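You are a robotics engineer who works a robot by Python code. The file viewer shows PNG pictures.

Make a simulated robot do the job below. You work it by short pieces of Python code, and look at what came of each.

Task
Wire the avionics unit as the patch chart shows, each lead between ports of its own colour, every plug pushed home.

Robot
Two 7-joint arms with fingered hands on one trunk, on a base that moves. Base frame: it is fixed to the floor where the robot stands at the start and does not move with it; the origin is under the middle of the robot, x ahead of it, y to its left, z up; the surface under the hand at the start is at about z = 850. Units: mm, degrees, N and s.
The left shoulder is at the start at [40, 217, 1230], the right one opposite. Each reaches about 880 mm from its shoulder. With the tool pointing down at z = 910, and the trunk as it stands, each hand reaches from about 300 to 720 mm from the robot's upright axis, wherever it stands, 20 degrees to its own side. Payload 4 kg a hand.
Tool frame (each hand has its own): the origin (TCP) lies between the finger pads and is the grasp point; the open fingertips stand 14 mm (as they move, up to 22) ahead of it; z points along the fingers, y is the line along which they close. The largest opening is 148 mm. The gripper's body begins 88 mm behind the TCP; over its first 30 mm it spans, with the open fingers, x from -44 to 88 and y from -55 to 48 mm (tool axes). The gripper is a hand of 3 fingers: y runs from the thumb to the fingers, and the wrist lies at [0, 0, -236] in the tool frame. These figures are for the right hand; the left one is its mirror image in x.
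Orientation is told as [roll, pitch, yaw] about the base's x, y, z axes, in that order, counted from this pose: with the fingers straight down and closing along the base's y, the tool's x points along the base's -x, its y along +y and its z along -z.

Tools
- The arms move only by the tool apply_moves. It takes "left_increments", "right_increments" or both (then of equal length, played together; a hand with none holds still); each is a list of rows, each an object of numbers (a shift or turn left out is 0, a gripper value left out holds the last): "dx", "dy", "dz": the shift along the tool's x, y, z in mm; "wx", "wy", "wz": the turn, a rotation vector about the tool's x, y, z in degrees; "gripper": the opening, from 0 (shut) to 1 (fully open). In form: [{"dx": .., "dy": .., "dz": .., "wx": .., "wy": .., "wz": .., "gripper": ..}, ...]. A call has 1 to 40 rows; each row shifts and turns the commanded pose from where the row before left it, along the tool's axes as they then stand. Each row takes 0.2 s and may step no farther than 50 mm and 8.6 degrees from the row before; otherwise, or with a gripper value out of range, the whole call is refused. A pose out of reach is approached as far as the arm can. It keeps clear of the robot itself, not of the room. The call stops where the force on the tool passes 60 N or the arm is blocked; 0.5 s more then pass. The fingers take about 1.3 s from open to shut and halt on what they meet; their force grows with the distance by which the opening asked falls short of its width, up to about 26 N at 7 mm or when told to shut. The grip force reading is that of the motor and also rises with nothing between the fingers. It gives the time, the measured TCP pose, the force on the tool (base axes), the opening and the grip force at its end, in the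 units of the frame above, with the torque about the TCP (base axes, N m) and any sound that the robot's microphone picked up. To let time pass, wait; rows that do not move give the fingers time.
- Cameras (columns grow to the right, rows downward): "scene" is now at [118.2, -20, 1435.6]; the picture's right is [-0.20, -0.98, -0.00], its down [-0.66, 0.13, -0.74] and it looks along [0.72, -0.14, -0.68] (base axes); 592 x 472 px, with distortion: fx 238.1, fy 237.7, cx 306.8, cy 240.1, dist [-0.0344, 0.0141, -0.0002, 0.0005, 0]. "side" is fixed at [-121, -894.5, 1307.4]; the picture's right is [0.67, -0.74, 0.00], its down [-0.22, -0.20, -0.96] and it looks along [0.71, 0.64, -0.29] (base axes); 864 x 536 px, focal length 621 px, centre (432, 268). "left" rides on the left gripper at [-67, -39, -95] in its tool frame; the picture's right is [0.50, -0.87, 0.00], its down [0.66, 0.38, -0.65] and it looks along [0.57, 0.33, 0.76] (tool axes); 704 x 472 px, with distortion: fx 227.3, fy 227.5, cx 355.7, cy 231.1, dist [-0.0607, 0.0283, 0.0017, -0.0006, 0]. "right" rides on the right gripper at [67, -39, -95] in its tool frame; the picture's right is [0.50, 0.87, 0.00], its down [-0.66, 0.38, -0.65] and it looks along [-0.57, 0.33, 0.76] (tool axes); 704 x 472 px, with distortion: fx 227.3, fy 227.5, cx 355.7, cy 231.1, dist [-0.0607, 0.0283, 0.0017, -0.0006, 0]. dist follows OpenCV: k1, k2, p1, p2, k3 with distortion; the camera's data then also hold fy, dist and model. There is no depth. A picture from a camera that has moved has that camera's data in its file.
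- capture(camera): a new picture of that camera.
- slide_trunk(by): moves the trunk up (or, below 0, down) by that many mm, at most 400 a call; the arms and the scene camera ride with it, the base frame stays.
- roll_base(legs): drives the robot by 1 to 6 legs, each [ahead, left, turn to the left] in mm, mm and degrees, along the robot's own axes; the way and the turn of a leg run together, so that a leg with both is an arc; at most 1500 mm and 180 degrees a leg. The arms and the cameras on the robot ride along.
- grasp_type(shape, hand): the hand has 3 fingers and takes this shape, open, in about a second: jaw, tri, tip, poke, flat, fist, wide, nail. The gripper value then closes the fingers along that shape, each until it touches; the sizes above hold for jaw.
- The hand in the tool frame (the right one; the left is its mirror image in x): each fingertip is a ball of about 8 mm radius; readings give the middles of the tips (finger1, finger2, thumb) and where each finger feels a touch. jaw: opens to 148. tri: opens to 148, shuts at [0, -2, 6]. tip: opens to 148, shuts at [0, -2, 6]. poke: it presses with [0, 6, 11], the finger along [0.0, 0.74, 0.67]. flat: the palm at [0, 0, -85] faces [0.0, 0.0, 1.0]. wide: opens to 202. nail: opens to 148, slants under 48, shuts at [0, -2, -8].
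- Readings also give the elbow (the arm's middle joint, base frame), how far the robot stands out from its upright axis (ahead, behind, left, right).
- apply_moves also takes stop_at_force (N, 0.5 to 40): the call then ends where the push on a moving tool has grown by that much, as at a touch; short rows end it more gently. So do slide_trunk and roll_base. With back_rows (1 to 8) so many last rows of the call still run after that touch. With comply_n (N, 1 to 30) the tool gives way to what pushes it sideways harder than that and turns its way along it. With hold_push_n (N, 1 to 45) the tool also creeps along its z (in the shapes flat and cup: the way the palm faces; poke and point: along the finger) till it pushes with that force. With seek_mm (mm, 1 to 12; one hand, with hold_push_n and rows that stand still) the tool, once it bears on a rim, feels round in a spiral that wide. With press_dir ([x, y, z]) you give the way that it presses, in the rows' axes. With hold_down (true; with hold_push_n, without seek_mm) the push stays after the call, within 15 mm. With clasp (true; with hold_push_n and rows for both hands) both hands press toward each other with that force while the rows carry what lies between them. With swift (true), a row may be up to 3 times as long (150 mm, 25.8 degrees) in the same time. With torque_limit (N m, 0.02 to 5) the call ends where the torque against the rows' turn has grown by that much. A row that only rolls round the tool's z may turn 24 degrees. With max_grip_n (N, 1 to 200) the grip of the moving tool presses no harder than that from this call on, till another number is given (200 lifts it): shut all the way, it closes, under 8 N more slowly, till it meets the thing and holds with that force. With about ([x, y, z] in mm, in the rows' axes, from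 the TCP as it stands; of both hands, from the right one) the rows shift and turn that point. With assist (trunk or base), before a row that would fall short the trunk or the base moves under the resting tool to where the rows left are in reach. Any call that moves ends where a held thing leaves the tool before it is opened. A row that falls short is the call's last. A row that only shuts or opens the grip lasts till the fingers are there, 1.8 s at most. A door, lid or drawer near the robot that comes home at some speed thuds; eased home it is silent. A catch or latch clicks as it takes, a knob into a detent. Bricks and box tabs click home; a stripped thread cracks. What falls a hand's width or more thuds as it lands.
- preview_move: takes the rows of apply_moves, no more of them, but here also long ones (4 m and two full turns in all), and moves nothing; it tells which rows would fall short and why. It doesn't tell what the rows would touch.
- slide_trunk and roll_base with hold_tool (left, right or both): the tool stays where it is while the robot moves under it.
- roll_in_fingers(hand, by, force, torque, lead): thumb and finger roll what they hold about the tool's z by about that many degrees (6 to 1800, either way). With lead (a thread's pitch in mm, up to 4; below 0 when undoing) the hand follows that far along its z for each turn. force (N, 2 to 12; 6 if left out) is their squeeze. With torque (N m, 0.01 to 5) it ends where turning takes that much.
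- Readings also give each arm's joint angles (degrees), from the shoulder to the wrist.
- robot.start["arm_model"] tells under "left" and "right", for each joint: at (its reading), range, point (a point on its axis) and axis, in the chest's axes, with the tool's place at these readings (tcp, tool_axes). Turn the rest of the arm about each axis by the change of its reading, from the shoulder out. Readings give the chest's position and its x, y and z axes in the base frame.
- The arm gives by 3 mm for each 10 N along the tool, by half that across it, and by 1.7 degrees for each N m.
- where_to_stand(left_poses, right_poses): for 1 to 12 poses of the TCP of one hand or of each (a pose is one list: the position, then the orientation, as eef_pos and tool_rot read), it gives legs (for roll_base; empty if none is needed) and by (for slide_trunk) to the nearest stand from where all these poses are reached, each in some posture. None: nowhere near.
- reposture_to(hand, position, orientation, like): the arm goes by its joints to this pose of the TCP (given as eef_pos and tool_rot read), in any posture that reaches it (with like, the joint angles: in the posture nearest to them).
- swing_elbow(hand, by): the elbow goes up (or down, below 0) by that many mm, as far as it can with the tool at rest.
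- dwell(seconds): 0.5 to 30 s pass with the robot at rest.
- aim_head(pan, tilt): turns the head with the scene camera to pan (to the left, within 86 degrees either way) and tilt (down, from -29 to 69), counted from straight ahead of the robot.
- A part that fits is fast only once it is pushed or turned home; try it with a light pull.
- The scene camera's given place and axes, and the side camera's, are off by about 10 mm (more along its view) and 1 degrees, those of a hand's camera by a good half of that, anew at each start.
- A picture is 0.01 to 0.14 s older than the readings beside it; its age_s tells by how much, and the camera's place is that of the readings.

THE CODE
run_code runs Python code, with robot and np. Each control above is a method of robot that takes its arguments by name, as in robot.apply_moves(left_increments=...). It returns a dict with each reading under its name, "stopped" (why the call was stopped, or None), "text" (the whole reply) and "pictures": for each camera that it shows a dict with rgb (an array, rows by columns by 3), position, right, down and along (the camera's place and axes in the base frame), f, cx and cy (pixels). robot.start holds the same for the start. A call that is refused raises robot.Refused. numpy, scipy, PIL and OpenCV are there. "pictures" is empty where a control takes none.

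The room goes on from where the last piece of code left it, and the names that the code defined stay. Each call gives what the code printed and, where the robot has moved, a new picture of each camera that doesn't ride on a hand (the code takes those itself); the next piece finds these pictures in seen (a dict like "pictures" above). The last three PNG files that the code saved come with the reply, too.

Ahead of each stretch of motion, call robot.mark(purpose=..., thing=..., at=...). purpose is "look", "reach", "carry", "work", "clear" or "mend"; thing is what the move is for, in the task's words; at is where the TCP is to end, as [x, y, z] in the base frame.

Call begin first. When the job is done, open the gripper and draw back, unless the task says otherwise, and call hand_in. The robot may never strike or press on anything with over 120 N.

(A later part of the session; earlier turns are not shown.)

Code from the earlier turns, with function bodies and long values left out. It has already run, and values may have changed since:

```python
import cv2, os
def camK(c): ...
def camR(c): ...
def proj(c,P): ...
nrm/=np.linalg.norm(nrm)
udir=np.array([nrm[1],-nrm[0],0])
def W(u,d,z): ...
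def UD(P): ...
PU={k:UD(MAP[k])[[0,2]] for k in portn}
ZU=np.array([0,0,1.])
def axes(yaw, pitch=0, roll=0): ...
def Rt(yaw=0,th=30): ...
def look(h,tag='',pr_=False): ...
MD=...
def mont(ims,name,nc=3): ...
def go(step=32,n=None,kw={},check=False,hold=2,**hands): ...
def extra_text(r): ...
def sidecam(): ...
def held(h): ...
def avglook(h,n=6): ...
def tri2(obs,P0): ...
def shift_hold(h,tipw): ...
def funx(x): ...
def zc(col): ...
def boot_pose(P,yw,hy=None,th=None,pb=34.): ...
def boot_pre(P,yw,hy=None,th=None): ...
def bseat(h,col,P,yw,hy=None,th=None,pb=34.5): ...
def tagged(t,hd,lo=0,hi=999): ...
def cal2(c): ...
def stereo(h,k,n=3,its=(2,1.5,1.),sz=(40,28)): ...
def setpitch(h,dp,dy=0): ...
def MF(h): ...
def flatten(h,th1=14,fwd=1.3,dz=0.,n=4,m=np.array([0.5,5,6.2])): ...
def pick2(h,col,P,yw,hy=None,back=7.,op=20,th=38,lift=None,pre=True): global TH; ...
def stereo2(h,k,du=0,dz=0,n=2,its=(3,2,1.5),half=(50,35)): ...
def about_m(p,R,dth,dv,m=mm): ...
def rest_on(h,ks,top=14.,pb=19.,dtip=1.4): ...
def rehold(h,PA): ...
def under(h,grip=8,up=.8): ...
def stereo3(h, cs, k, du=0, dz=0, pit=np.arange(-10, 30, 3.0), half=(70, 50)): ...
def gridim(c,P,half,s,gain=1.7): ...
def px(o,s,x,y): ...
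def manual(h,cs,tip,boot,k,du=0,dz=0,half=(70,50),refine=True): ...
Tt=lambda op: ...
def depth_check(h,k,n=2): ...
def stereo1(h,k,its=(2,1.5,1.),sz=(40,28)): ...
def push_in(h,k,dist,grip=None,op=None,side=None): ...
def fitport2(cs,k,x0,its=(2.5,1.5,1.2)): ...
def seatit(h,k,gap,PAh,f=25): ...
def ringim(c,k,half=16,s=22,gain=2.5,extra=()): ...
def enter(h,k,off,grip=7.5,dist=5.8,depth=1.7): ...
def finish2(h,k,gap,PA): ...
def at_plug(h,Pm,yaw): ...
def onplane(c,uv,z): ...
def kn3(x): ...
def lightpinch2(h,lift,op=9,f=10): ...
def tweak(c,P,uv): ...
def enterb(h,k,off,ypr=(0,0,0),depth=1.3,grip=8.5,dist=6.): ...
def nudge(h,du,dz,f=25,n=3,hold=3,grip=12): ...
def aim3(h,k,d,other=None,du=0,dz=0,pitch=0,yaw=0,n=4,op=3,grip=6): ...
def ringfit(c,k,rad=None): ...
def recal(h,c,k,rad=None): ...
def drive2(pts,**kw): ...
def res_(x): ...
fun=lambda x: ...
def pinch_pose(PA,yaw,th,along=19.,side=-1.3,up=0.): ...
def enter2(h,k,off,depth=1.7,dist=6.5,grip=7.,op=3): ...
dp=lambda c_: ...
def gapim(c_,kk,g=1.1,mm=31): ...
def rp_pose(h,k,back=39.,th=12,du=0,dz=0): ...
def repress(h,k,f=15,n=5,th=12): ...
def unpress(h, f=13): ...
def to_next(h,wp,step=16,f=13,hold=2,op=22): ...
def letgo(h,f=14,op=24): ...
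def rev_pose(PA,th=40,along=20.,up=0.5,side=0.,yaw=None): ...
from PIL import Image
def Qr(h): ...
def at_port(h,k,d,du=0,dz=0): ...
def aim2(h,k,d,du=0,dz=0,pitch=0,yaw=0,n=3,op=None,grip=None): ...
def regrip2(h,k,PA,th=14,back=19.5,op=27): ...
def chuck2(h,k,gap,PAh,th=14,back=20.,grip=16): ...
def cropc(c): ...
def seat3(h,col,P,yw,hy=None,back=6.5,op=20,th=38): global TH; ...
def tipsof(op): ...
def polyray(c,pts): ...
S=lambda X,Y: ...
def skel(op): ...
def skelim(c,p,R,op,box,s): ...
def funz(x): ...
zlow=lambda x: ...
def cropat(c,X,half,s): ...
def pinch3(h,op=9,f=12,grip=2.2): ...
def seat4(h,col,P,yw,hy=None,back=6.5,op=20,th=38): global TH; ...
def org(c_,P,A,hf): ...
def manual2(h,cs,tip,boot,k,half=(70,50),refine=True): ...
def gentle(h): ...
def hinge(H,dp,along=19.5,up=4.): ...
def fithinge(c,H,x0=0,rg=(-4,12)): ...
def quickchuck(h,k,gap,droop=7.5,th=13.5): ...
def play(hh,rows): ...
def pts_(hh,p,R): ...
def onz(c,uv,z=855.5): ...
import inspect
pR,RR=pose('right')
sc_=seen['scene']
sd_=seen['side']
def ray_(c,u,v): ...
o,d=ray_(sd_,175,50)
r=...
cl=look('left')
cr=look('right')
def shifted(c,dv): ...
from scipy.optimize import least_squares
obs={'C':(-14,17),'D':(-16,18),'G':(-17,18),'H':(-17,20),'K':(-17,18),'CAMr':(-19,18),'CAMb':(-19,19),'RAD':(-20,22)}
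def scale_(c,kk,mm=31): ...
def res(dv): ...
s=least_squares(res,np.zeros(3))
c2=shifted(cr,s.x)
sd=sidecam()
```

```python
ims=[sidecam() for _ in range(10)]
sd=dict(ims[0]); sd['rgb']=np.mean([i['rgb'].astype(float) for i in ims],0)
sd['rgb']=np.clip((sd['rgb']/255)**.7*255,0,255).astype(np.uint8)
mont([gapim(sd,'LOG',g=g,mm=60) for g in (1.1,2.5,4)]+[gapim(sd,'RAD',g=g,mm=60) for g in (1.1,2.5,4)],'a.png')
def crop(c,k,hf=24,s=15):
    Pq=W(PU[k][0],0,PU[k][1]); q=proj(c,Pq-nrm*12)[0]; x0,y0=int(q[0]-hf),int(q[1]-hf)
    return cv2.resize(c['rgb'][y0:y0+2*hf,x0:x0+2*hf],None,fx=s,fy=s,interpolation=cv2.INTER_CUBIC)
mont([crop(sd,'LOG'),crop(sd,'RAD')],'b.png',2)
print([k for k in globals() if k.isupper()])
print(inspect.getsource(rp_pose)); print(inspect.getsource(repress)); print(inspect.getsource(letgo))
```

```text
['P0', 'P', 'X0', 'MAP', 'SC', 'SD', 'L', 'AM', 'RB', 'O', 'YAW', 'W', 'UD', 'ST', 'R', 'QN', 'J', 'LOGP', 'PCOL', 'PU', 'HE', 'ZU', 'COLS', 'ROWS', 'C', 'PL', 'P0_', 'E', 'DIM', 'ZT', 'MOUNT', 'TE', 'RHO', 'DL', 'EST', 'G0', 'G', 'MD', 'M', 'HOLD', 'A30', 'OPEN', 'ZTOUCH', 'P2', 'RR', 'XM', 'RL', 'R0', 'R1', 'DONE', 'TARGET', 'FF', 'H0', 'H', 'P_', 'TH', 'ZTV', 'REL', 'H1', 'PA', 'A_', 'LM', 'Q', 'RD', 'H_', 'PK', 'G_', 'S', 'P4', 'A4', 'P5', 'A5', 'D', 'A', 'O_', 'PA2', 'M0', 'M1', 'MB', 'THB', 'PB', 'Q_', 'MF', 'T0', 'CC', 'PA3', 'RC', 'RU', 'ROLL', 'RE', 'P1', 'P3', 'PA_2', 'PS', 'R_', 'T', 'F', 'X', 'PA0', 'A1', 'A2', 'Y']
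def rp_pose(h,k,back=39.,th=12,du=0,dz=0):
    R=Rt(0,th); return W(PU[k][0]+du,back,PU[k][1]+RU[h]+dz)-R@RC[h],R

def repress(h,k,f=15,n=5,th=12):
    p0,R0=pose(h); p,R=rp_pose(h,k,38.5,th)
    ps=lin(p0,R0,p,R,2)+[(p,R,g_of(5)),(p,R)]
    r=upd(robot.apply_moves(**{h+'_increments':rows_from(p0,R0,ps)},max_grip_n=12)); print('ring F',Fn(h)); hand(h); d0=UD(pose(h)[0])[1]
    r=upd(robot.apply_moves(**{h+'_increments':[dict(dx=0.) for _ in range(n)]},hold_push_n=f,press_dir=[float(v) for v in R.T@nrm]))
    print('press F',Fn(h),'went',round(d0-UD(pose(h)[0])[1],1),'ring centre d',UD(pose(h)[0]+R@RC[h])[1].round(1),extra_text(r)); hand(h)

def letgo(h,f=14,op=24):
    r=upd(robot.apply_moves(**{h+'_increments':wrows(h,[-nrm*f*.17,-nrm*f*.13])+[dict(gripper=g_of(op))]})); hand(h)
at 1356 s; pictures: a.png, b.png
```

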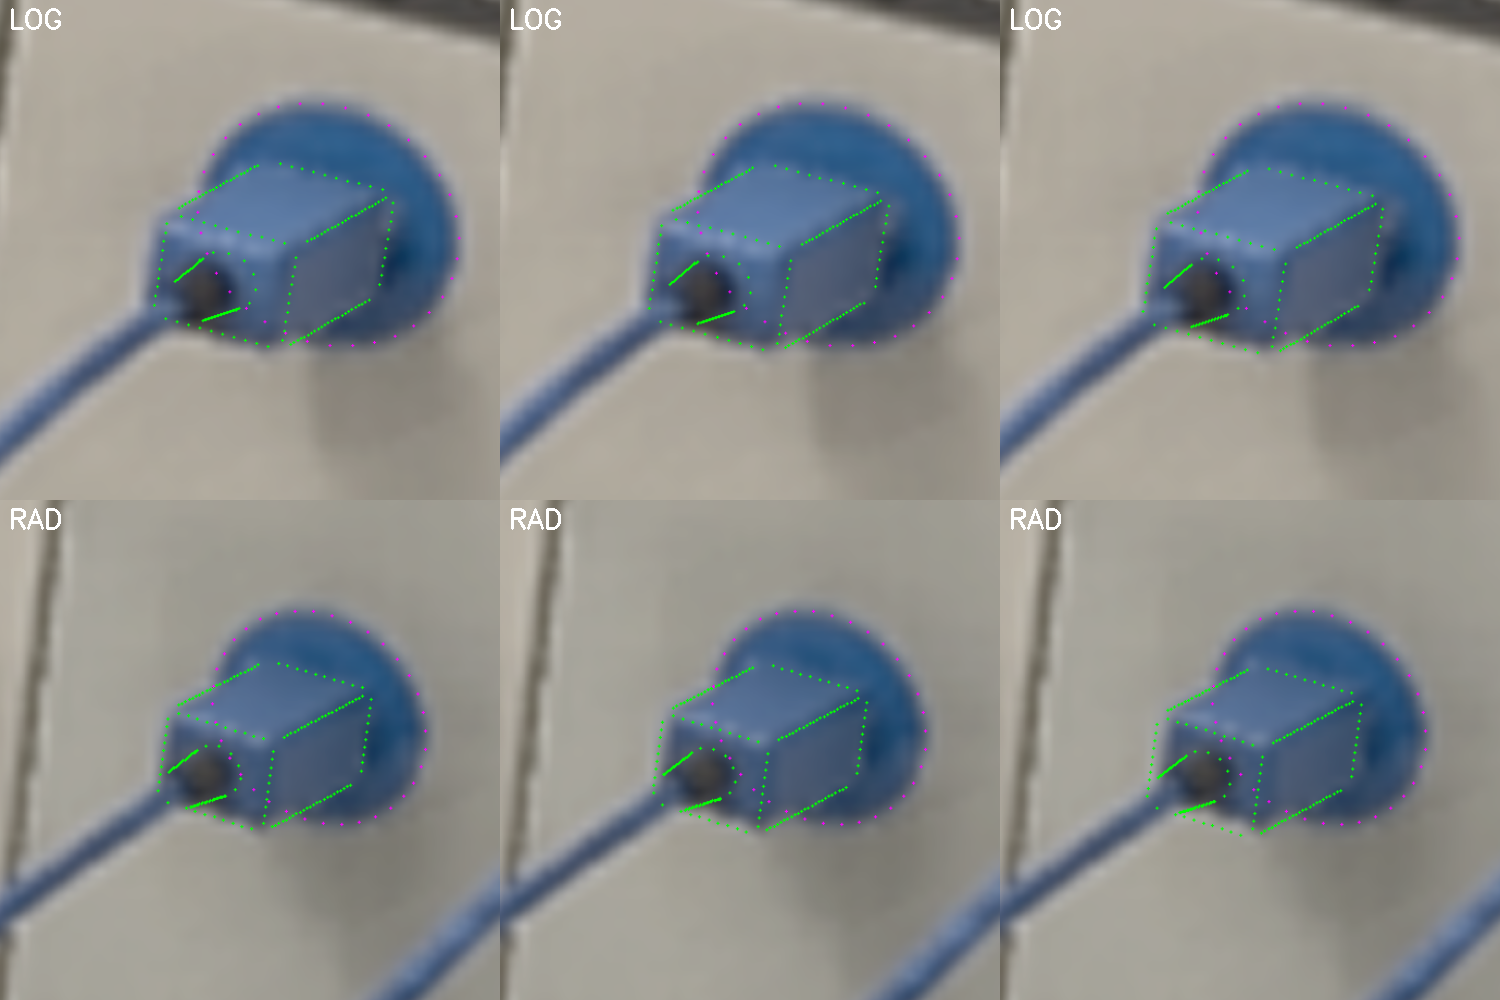

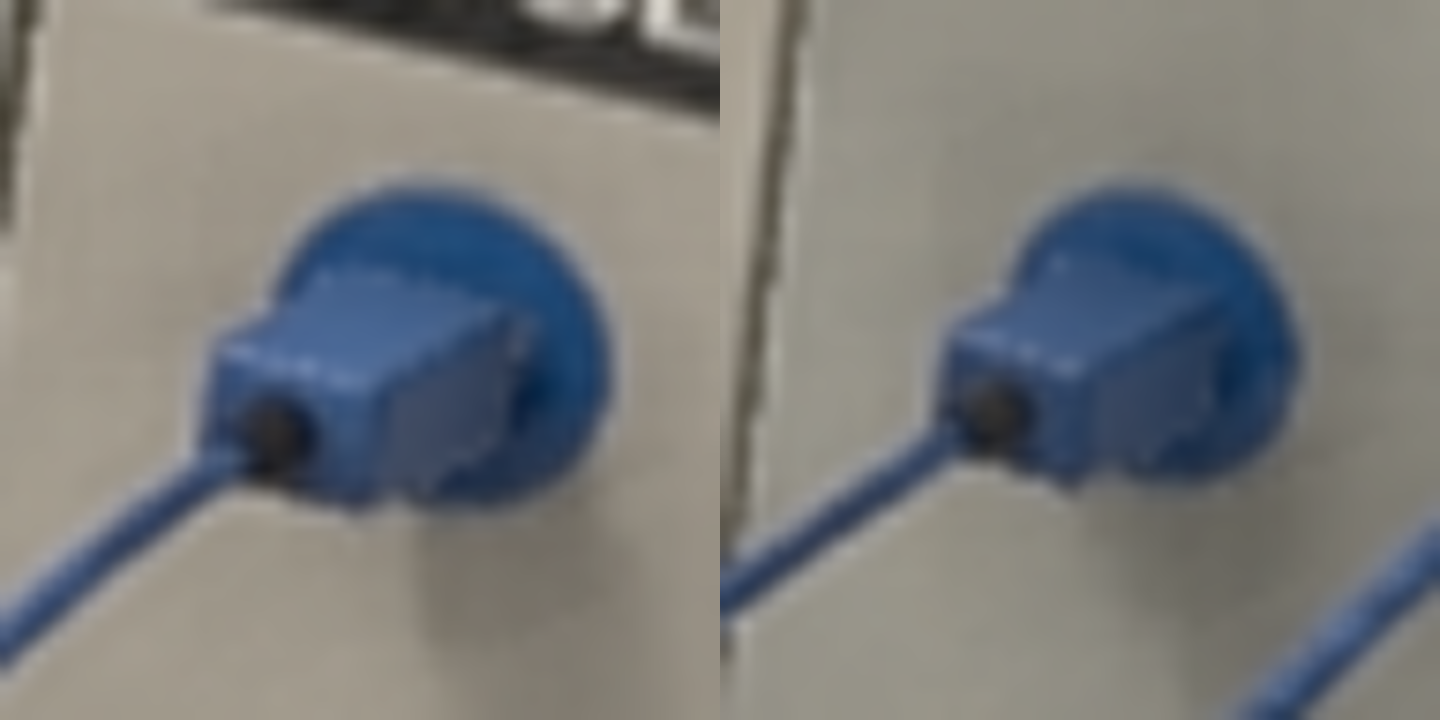

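```python
def camat(p,R):
    c=dict(cr); T=R@cr['tR'].T
    c['position']=p+T@(np.array(cr['position'])-cr['tp'])
    for k in ('right','down','along'): c[k]=T@np.array(cr[k])
    return c
Pq=W(PU['LOG'][0],0,PU['LOG'][1])
for u,d,z,yaw,th in [(400,175,1085,10,30),(480,185,1100,0,30),(500,185,1110,0,35),(520,190,1110,5,35),(480,190,1120,0,40),(520,190,1120,10,45),(550,190,1110,10,35),(470,190,1110,-10,35)]:
    c=camat(W(u,d,z),Rt(yaw,th)); a=proj(c,Pq-nrm*10)[0]; b=proj(c,Pq-nrm*30)[0]
    print((u,d,z,yaw,th),a.round(),((b-a)/20).round(2),((proj(c,Pq+udir*10)[0]-proj(c,Pq)[0])/10).round(2),UD(c['position']).round())
```

```text
(400, 175, 1085, 10, 30) [ 550. -184.] [1.2 0.3] [ 3.2 -5.8] [ 479.  229. 1167.]
(480, 185, 1100, 0, 30) [402.  46.] [0.5 0.3] [ 0.6 -1.1] [ 548.  252. 1182.]
(500, 185, 1110, 0, 35) [383.  60.] [0.5 0.4] [ 0.5 -1. ] [ 568.  245. 1197.]
(520, 190, 1110, 5, 35) [381.  64.] [0.5 0.5] [ 0.5 -0.9] [ 593.  244. 1197.]
(480, 190, 1120, 0, 40) [382.  32.] [0.6 0.4] [ 0.5 -1.1] [ 548.  242. 1212.]
(520, 190, 1120, 10, 45) [369.  34.] [0.5 0.6] [ 0.6 -1. ] [ 595.  221. 1216.]
(550, 190, 1110, 10, 35) [374.  78.] [0.4 0.6] [ 0.6 -0.8] [ 627.  237. 1197.]
(470, 190, 1110, -10, 35) [373.  56.] [0.6 0.2] [ 0.4 -1. ] [ 527.  261. 1197.]
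at 1356 s; pictures: none, as the robot has not moved
```

```python
tp=W(510,195,1110)
robot.mark(purpose='clear',thing='avionics unit',at=[float(v) for v in tp])
r=go(32,check=True,right=dict(wp=[(tp,Rt(3,35))]))
print(r['stopped'],extra_text(r),r['right_elbow'])
cs=[look('right') for _ in range(6)]
cr2=dict(cs[0]); cr2['rgb']=np.clip((np.mean([i['rgb'].astype(float) for i in cs],0)/255)**.8*255,0,255).astype(np.uint8)
mont([cr2['rgb']],'c.png')
mont([gapim(cr2,k,mm=36) for k in ['LOG','RAD','CAMr','CAMb','G','H']],'a.png')
```

```text
None [] [130.1, -729.4, 1252.0]
at 1358 s; pictures: scene, side, c.png, a.png
```

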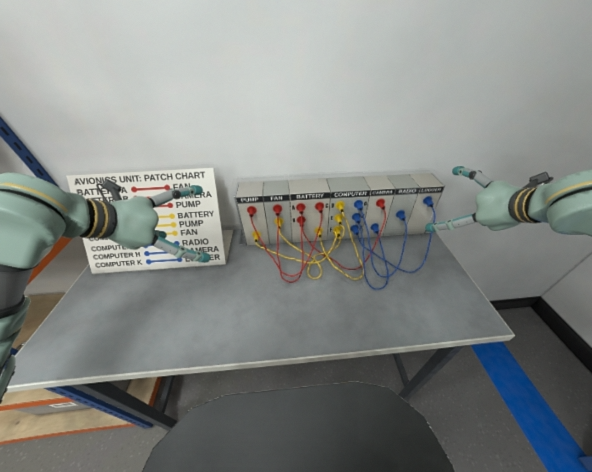

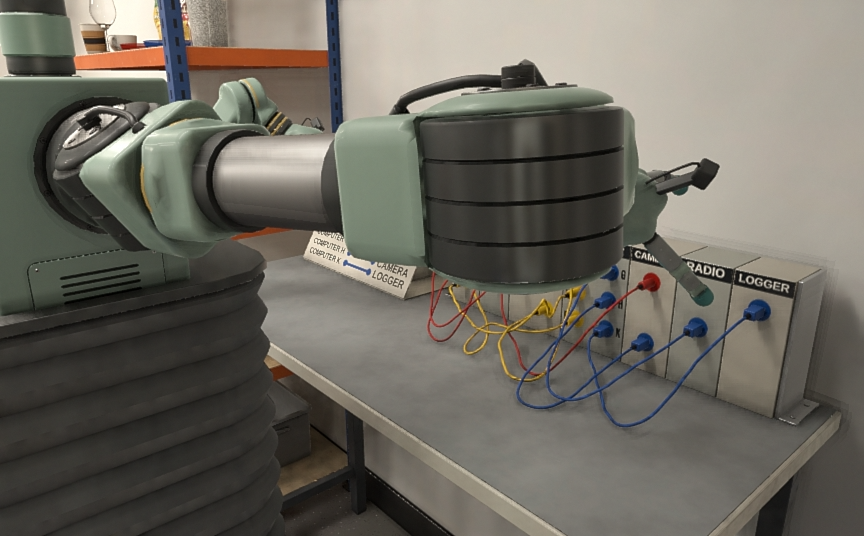

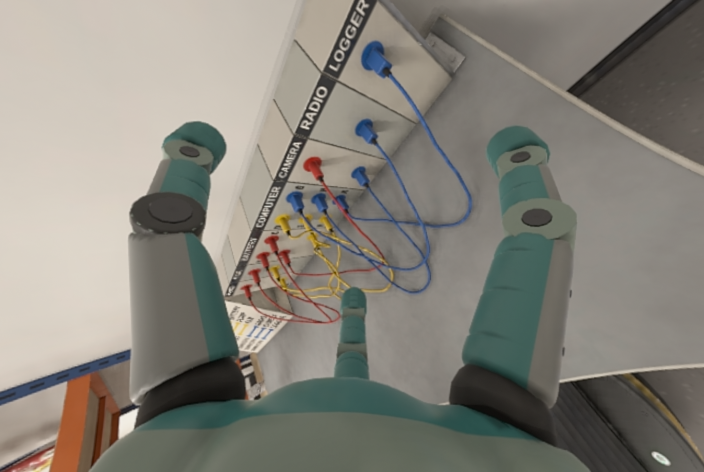

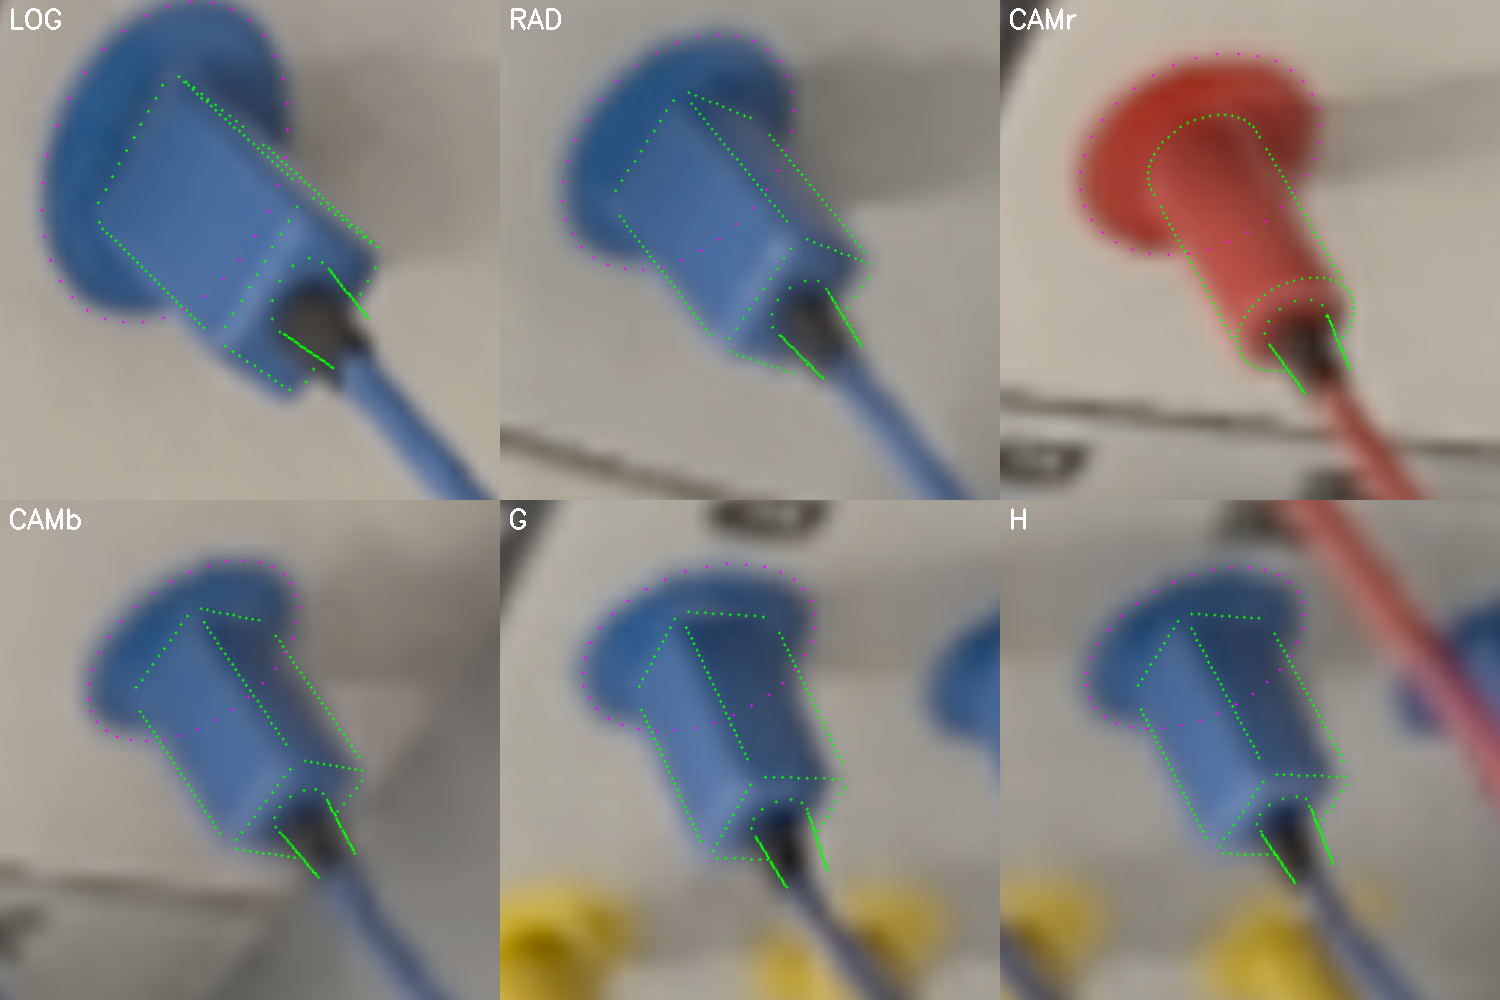

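```python
from scipy.ndimage import gaussian_filter
print(MD)
SS=5
def prep(c,k,mm=30):
    Pq=W(PU[k][0],0,PU[k][1]); ctr=proj(c,Pq-nrm*14)[0]
    sc=np.linalg.norm(proj(c,Pq+udir*10)[0]-proj(c,Pq)[0])/10; sc=max(sc,np.linalg.norm(proj(c,Pq+ZU*10)[0]-proj(c,Pq)[0])/10)
    hf=int(max(13,mm*sc)); x0,y0=int(ctr[0])-hf,int(ctr[1])-hf
    img=c['rgb'][y0:y0+2*hf,x0:x0+2*hf].astype(float)
    xs=x0+(np.arange(2*hf*SS)+.5)/SS; ys=y0+(np.arange(2*hf*SS)+.5)/SS
    X_,Y_=np.meshgrid(xs,ys); K,d=camK(c)
    n=cv2.undistortPoints(np.stack([X_.ravel(),Y_.ravel()],1)[:,None,:],K,np.array(d))[:,0]
    D_=np.c_[n,np.ones(len(n))]@camR(c).T
    return dict(img=img,D=D_,o=np.array(c['position']),P=Pq,hf=hf,c=c,x0=x0,y0=y0,sc=sc)
def rend(v,col,g,yaw,pit,du,dz,su,sz,rd):
    m=MD[col]; Pq=v['P']+udir*su+ZU*sz; A0=axes(0); A=axes(yaw,pit)
    piv=Pq+udir*du+ZU*dz+nrm*4; Pf=piv-A[:,0]*(4+g)
    o=A0.T@(v['o']-Pq); D_=v['D']@A0; t=-o[0]/D_[:,0]; hit=o+D_*t[:,None]
    lab=np.where(np.hypot(hit[:,1],hit[:,2])<rd,1,0); best=t.copy()
    o=A.T@(v['o']-Pf); D_=v['D']@A
    def cyl(x0,x1,r0,r1,l0,l1):
        nonlocal lab,best
        s=(r1-r0)/(x1-x0); a=D_[:,1]**2+D_[:,2]**2-(s*D_[:,0])**2; rr=r0+s*(o[0]-x0)
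        b=o[1]*D_[:,1]+o[2]*D_[:,2]-rr*s*D_[:,0]; c_=o[1]**2+o[2]**2-rr**2; dd=b*b-a*c_
        t=(-b-np.sqrt(np.maximum(dd,0)))/a; x=o[0]+t*D_[:,0]; ok=(dd>0)&(x>x0)&(x<x1)&(t<best)&(t>0)
        lab=np.where(ok,l0,lab); best=np.where(ok,t,best)
        t=(x0-o[0])/D_[:,0]; ok=(np.hypot(o[1]+t*D_[:,1],o[2]+t*D_[:,2])<r0)&(t<best); lab=np.where(ok,l1,lab); best=np.where(ok,t,best)
    lo=np.array([-m['L'],-m['w']/2,-m['h']/2]); hi=np.array([0,m['w']/2,m['h']/2])
    t0=(lo-o)/D_; t1=(hi-o)/D_; tn=np.minimum(t0,t1); tf=np.maximum(t0,t1).min(1); ax=tn.argmax(1); tn=tn.max(1)
    ok=(tn<tf)&(tn<best); lab=np.where(ok,2+ax,lab); best=np.where(ok,tn,best)
    cyl(-m['L']-m['rl'],-m['L'],m['r1'],m['r0'],5,5)
    cyl(-m['L']-m['rl']-8,-m['L']-m['rl'],2,2,6,6)
    return lab.reshape(2*v['hf']*SS,-1)
def resid(v,lab,sig,ret=False):
    n=2*v['hf']; L=[]
    for i in range(7):
        a=(lab==i).reshape(n,SS,n,SS).mean((1,3)); L.append(gaussian_filter(a,sig,mode='nearest'))
    yy,xx=np.mgrid[:n,:n]/n-.5
    B=np.stack(L+[L[0]*xx,L[0]*yy,L[0]*xx*yy,L[0]*xx**2,L[0]*yy**2,L[1]*xx,L[1]*yy],-1).reshape(n*n,-1)
    w=v['w'].ravel(); Y=v['img'].reshape(-1,3)
    co=np.linalg.lstsq(B*w[:,None],Y*w[:,None],rcond=None)[0]; fit=B@co
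    if ret: return fit.reshape(n,n,3)
    e=(Y-fit)*w[:,None]; lum=e.mean(1); 
    return np.r_[lum*(1-.6*L[0].ravel()),(e[:,2]-e[:,0])]
def fitk(k,cams,show=False):
    V=[prep(c,k) for c in cams]
    for v in V:
        n=2*v['hf']; lab=rend(v,'b',1.1,0,0,0,0,0,0,14.8); a=((lab>0)&(lab<6)).reshape(n,SS,n,SS).mean((1,3))
        w=cv2.dilate((a>.3).astype(np.uint8),np.ones((5,5),np.uint8)).astype(float); v['w']=w
    def f(x):
        o=[]
        for i,v in enumerate(V):
            su,sz,sg=x[6+3*i:9+3*i]; o.append(resid(v,rend(v,'b',x[0],x[1],x[2],x[3],x[4],su,sz,x[5]),sg))
        return np.r_[np.concatenate(o),x[3]*40,x[4]*40]
    x=np.r_[1.5,0,0,0,0,14.7,[0,0,.6]*len(V)]; st=np.r_[.4,.8,.8,.25,.25,.2,[.25,.25,.1]*len(V)]
    for it in range(7):
        r0=f(x); Jm=np.stack([(f(x+st*e)-f(x-st*e))/(2*st[i]) for i,e in enumerate(np.eye(len(x)))],1)
        w=1/np.sqrt(1+(r0/10)**2); w[-2:]=1; dx=np.linalg.lstsq(Jm*w[:,None],-r0*w,rcond=None)[0]; x=x+np.clip(dx,-4*st,4*st)
    ims=[]
    for i,v in enumerate(V):
        su,sz,sg=x[6+3*i:9+3*i]; ft=resid(v,rend(v,'b',x[0],x[1],x[2],x[3],x[4],su,sz,x[5]),sg,True)
        ims+=[cv2.resize(np.clip(a,0,255).astype(np.uint8),(360,360),interpolation=cv2.INTER_CUBIC) for a in (v['img'],ft)]
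    print(k,'gap %.2f yaw %.1f pitch %.1f du %.2f dz %.2f rd %.1f'%tuple(x[:6]),x[6:].round(2),'rms',r0.std().round(1)); return ims
import time; t_=time.time(); ims=[]
for k in ['LOG','RAD','CAMb','K']:
    ims+=fitk(k,[sd,cr2])
mont(ims,'a.png',4); print(time.time()-t_)
```

```text
{'b': {'L': 26.8, 'w': 14.6, 'h': 12.8, 'pl': 12.2, 'pw': 12.1, 'ph': 7.8, 'rl': 10.5, 'r0': 3.5, 'r1': 2.5}, 'r': {'L': 27.3, 'D': 14.0, 'pl': 27.5, 'pd': 6.0, 'rl': 10.0, 'r0': 3.7, 'r1': 2.7}, 'y': {'L': 26.8, 'D': 14.0, 'pl': 13.5, 'pd': 3.5, 'rl': 9.7, 'r0': 3.6, 'r1': 2.7}}
LOG gap 1.82 yaw -1.8 pitch 2.2 du -0.56 dz 0.25 rd 14.7 [ 0.9 -0.8  1.   0.4 -0.7  1.1] rms 3.3
RAD gap 0.59 yaw -0.3 pitch 0.8 du -0.33 dz 0.14 rd 14.7 [ 0.7 -0.8  1.1 -0.3 -1.6  1.2] rms 3.1
CAMb gap -0.22 yaw -2.2 pitch 1.2 du -0.15 dz 0.31 rd 14.8 [ 0.7 -1.1  1.  -0.8 -2.4  1.2] rms 3.2
K gap 2.23 yaw 4.2 pitch -1.0 du -0.12 dz 0.25 rd 15.3 [ 0.3 -1.1  1.2 -4.5 -2.4  1.4] rms 7.8
27.365931749343872
at 1358 s; pictures: a.png
```

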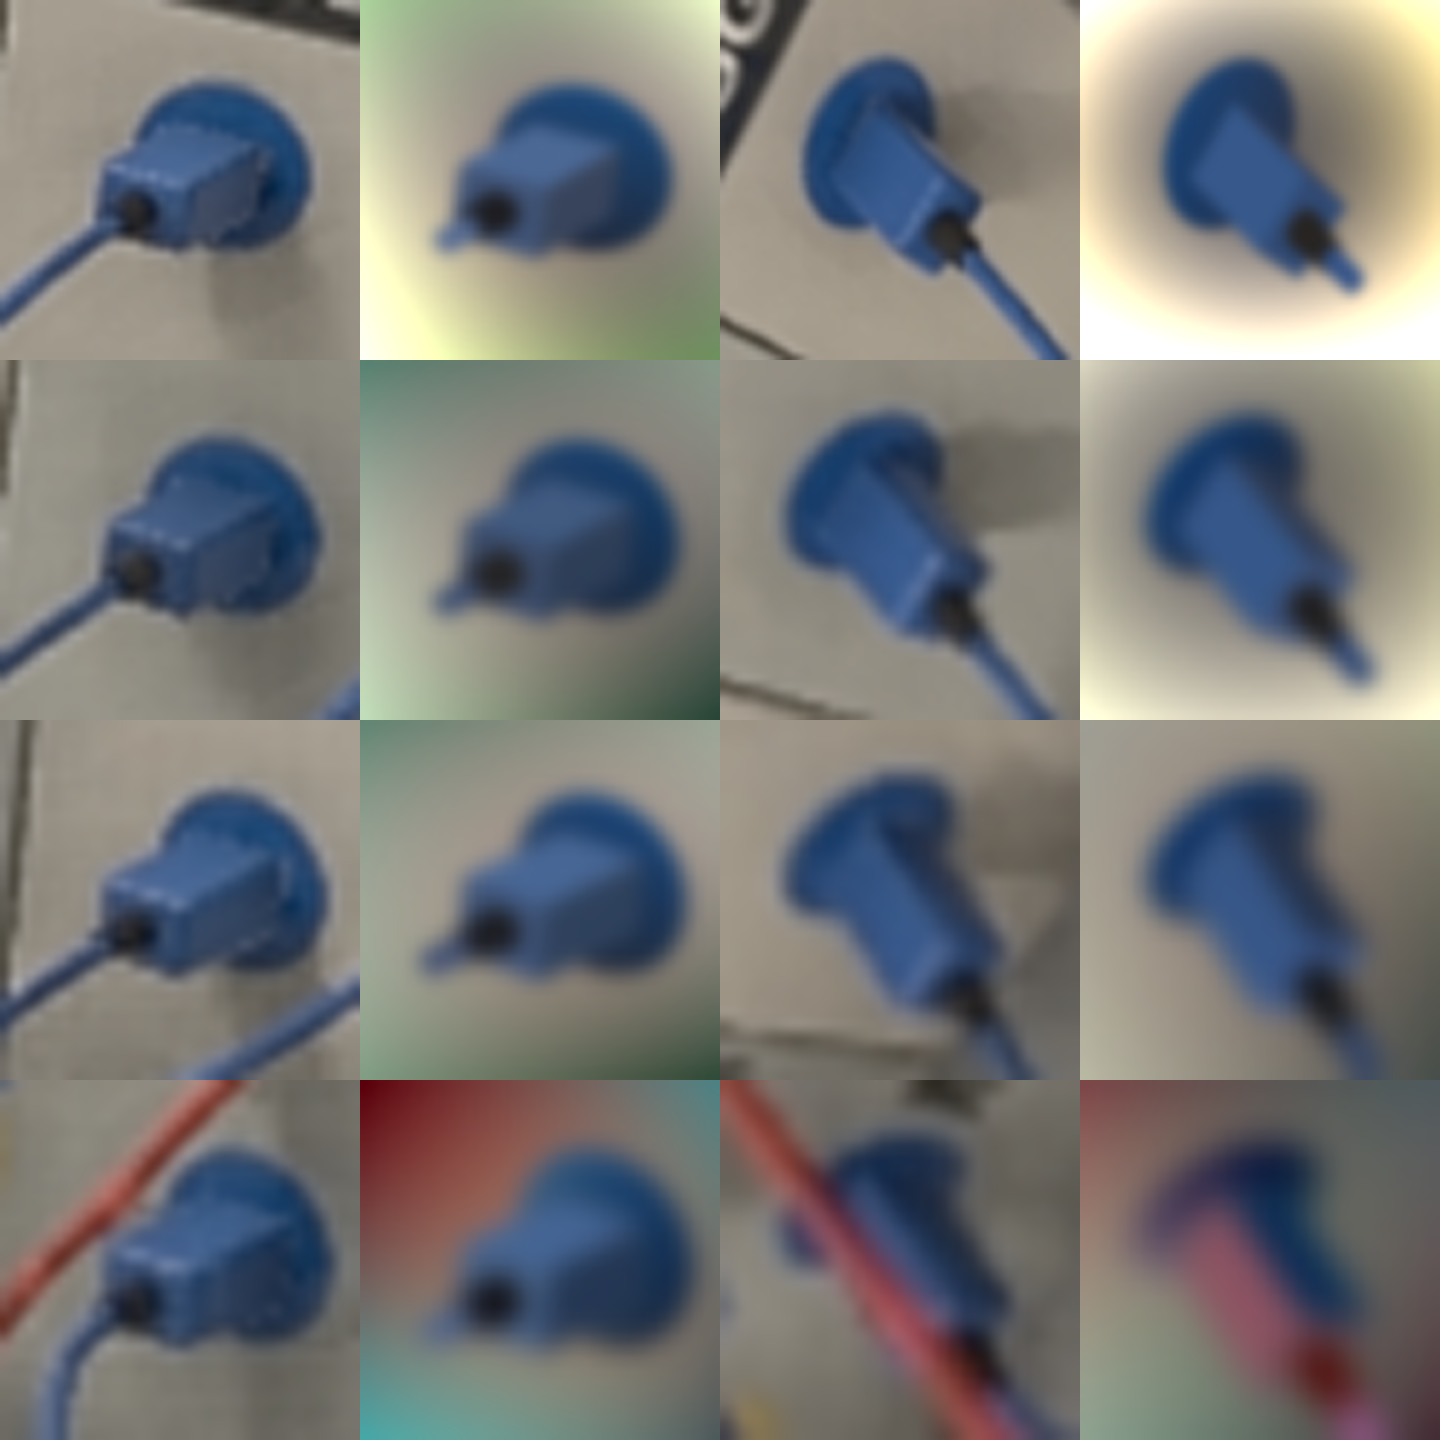

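```python
ims=[]
for k,cams in [('RAD',[sd,cr,cr2]),('CAMb',[sd,cr,cr2]),('H',[sd,cr]),('K',[sd,cr]),('G',[cr,cr2])]:
    ims+=fitk(k,cams)[:4]
mont(ims,'a.png',4)
```

```text
RAD gap 1.45 yaw 0.5 pitch -0.5 du -0.55 dz -0.09 rd 14.9 [ 0.8 -1.   1.1 -2.2 -1.2  1.3 -0.4 -1.7  1.2] rms 2.6
CAMb gap 1.65 yaw -0.5 pitch 0.3 du -0.30 dz 0.46 rd 14.9 [ 0.9 -1.   1.  -2.8 -2.   1.2 -0.5 -1.8  1.2] rms 2.9
H gap 1.22 yaw -0.5 pitch 0.2 du -0.17 dz 0.42 rd 14.6 [ 0.8 -1.   1.2 -3.4 -1.5  1.2] rms 5.4
K gap 1.77 yaw 4.1 pitch -0.2 du -0.15 dz 0.26 rd 15.1 [ 0.2 -0.9  1.2 -3.7 -2.5  1.2] rms 3.8
G gap -0.28 yaw -2.0 pitch 0.4 du -0.17 dz 0.18 rd 15.0 [-3.3 -1.4  1.2 -1.9 -1.5  1.2] rms 3.7
at 1358 s; pictures: a.png
```

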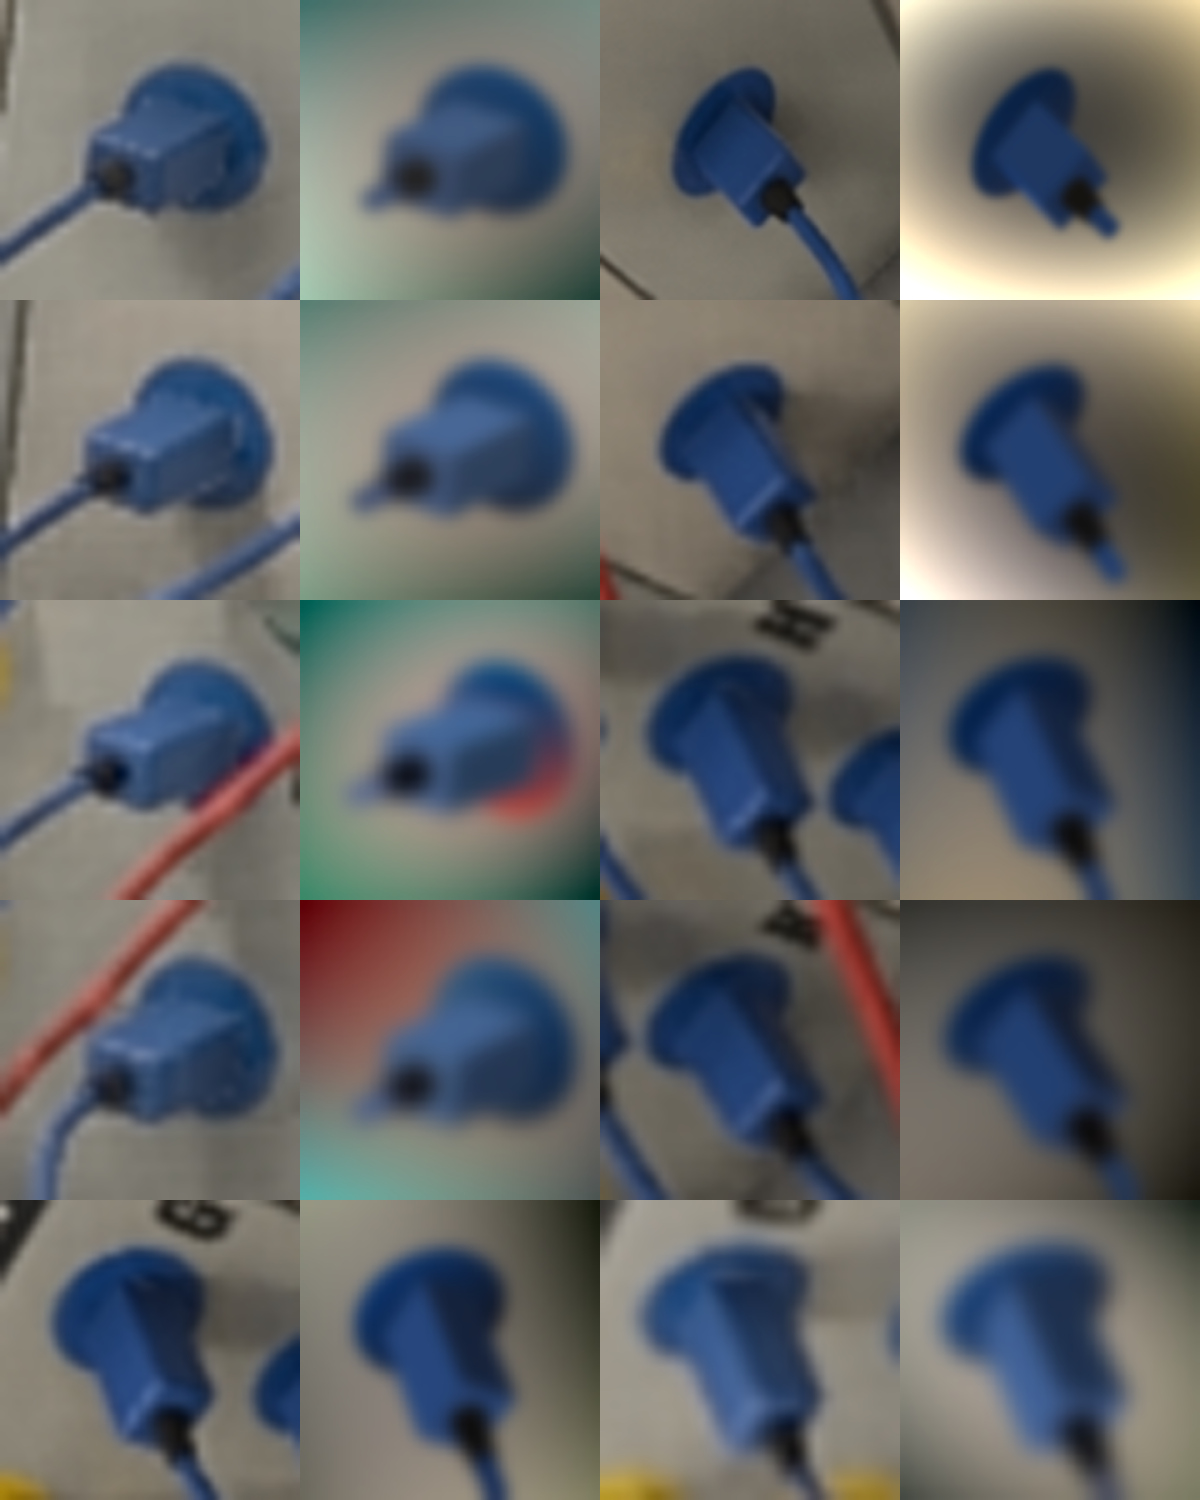

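```python
cr2l=dict(cs[0]); cr2l['rgb']=np.mean([i['rgb'].astype(float) for i in cs],0)
a=fitk('RAD',[sd,cr]); b=fitk('LOG',[sd,cr2l])
def crop2(c,k,hf,s):
    Pq=W(PU[k][0],0,PU[k][1]); q=proj(c,Pq-nrm*12)[0]; x0,y0=int(q[0]-hf),int(q[1]-hf)
    im=np.clip((c['rgb'][y0:y0+2*hf,x0:x0+2*hf]/255.)**.6*255,0,255).astype(np.uint8)
    return cv2.resize(im,(700,700),interpolation=cv2.INTER_LANCZOS4)
mont([crop2(cr,'RAD',28,1),crop2(cr2l,'LOG',24,1)],'a.png',2)
```

```text
RAD gap 1.72 yaw 0.7 pitch -1.1 du -0.50 dz -0.35 rd 15.1 [ 0.7 -1.1  1.1 -2.3 -1.3  1.3] rms 2.5
LOG gap 2.02 yaw -1.5 pitch 1.9 du -0.71 dz 0.13 rd 14.8 [ 0.9 -0.9  1.   0.4 -0.7  1.1] rms 3.3
at 1358 s; pictures: a.png
```

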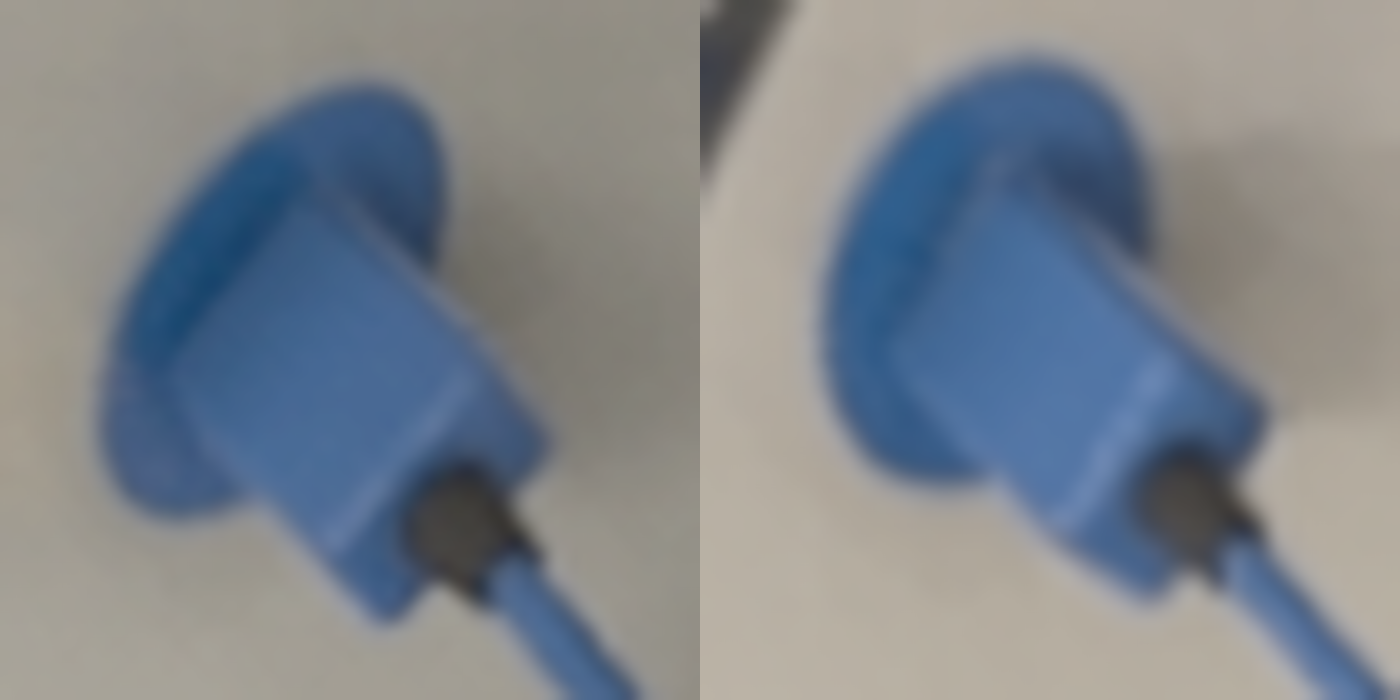

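```python
ss=[robot.capture(camera='scene')['pictures']['scene']['rgb'].astype(float) for _ in range(6)]
m_=np.mean(ss,0).astype(np.uint8)
Image.fromarray(cv2.resize(m_[165:300,225:455],None,fx=6,fy=6,interpolation=cv2.INTER_CUBIC)).save('a.png')
Image.fromarray(cv2.resize(m_[160:280,60:235],None,fx=6,fy=6,interpolation=cv2.INTER_CUBIC)).save('b.png')
Image.fromarray(cv2.resize(sc_['rgb'][160:280,60:235],None,fx=4,fy=4,interpolation=cv2.INTER_CUBIC)).save('b.png')
Image.fromarray(cv2.resize(sd_['rgb'][180:440,300:830],None,fx=2.8,fy=2.8,interpolation=cv2.INTER_CUBIC)).save('c.png')
```

```text
at 1358 s; pictures: a.png, b.png, c.png
```

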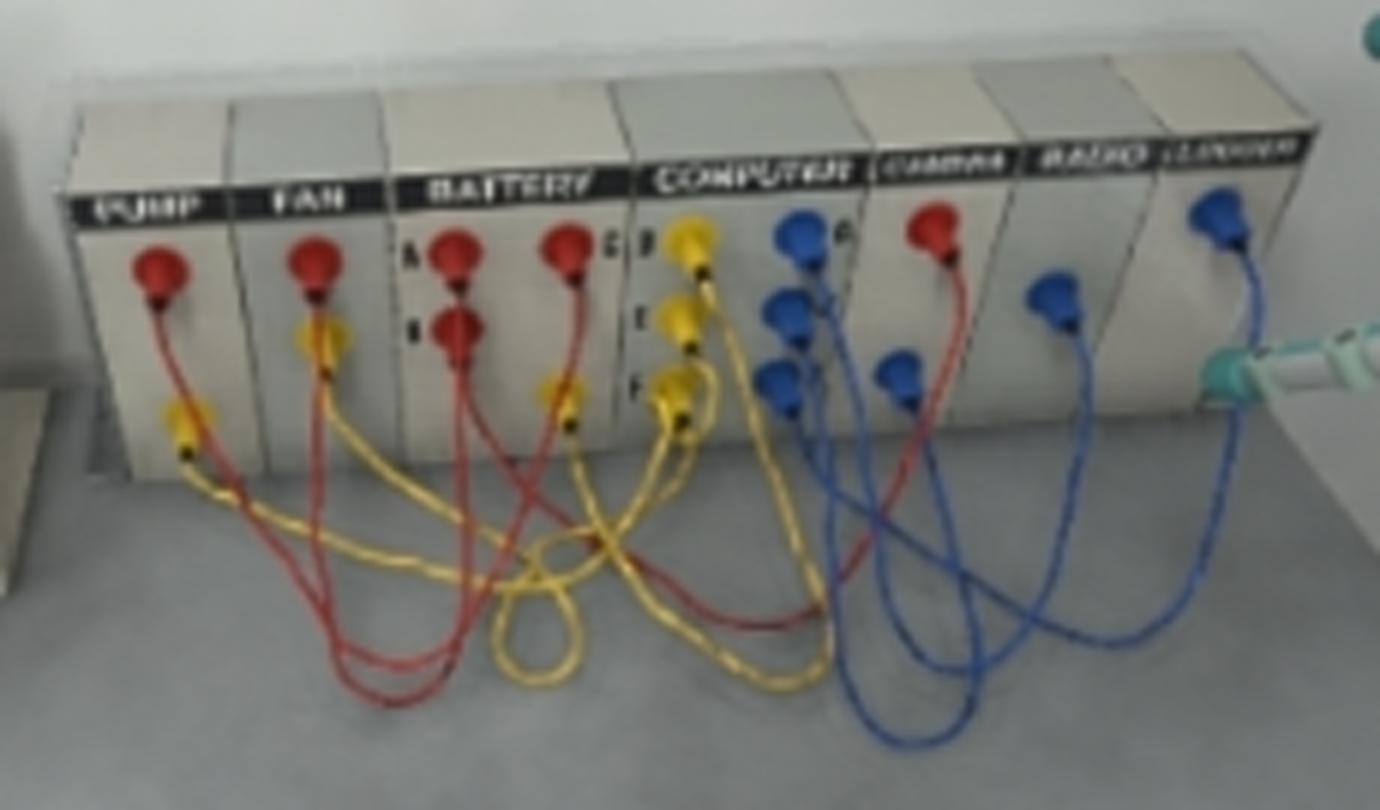

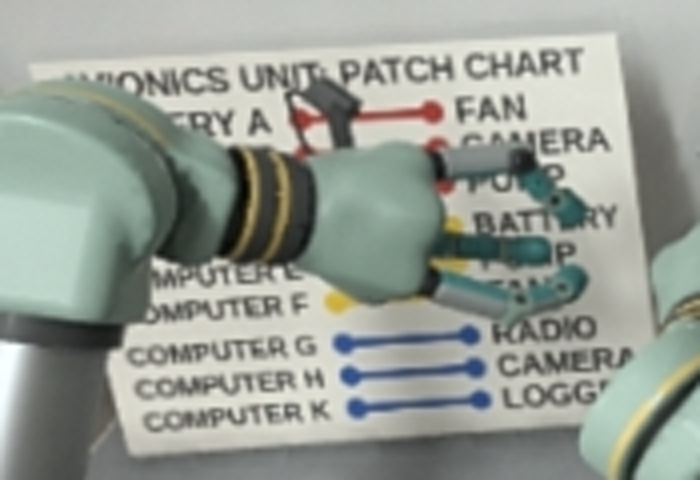

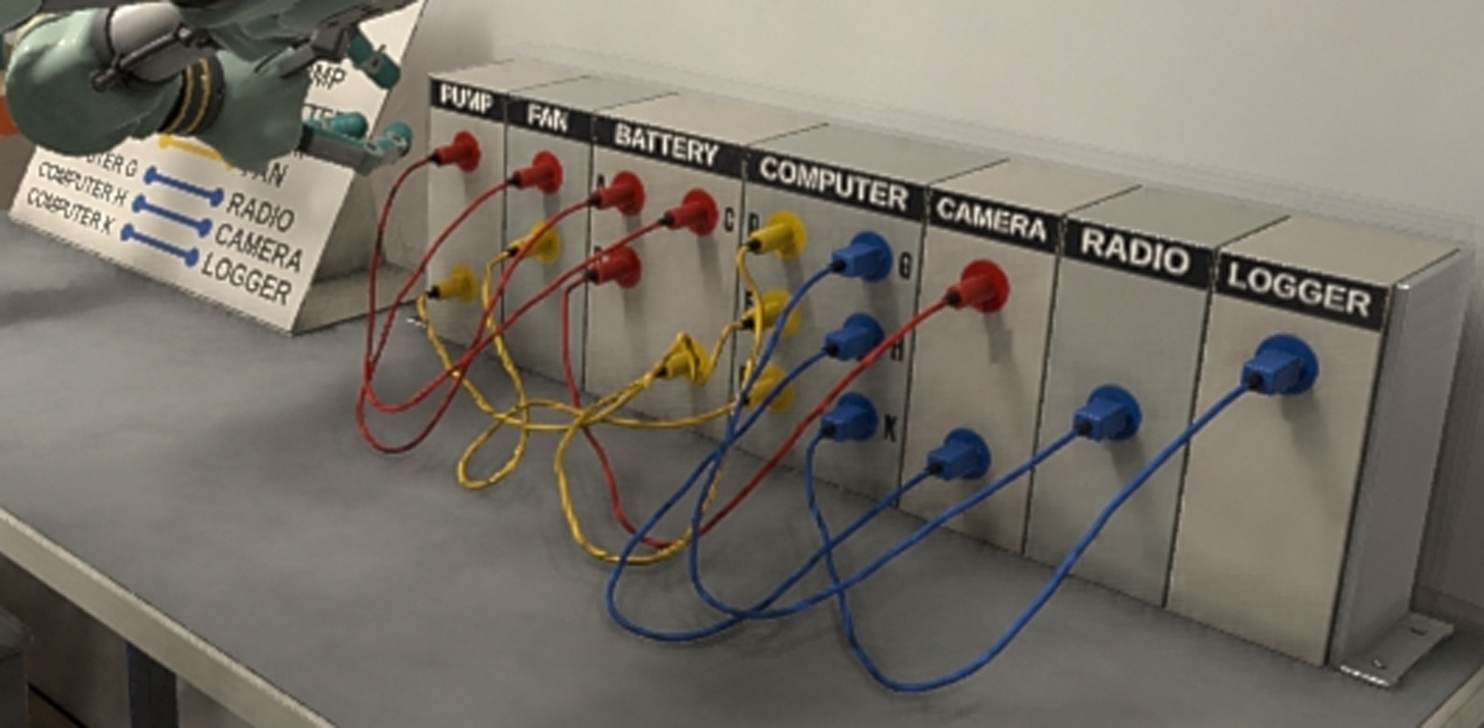

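Request:
hand_in()

```text
Handed in.
```

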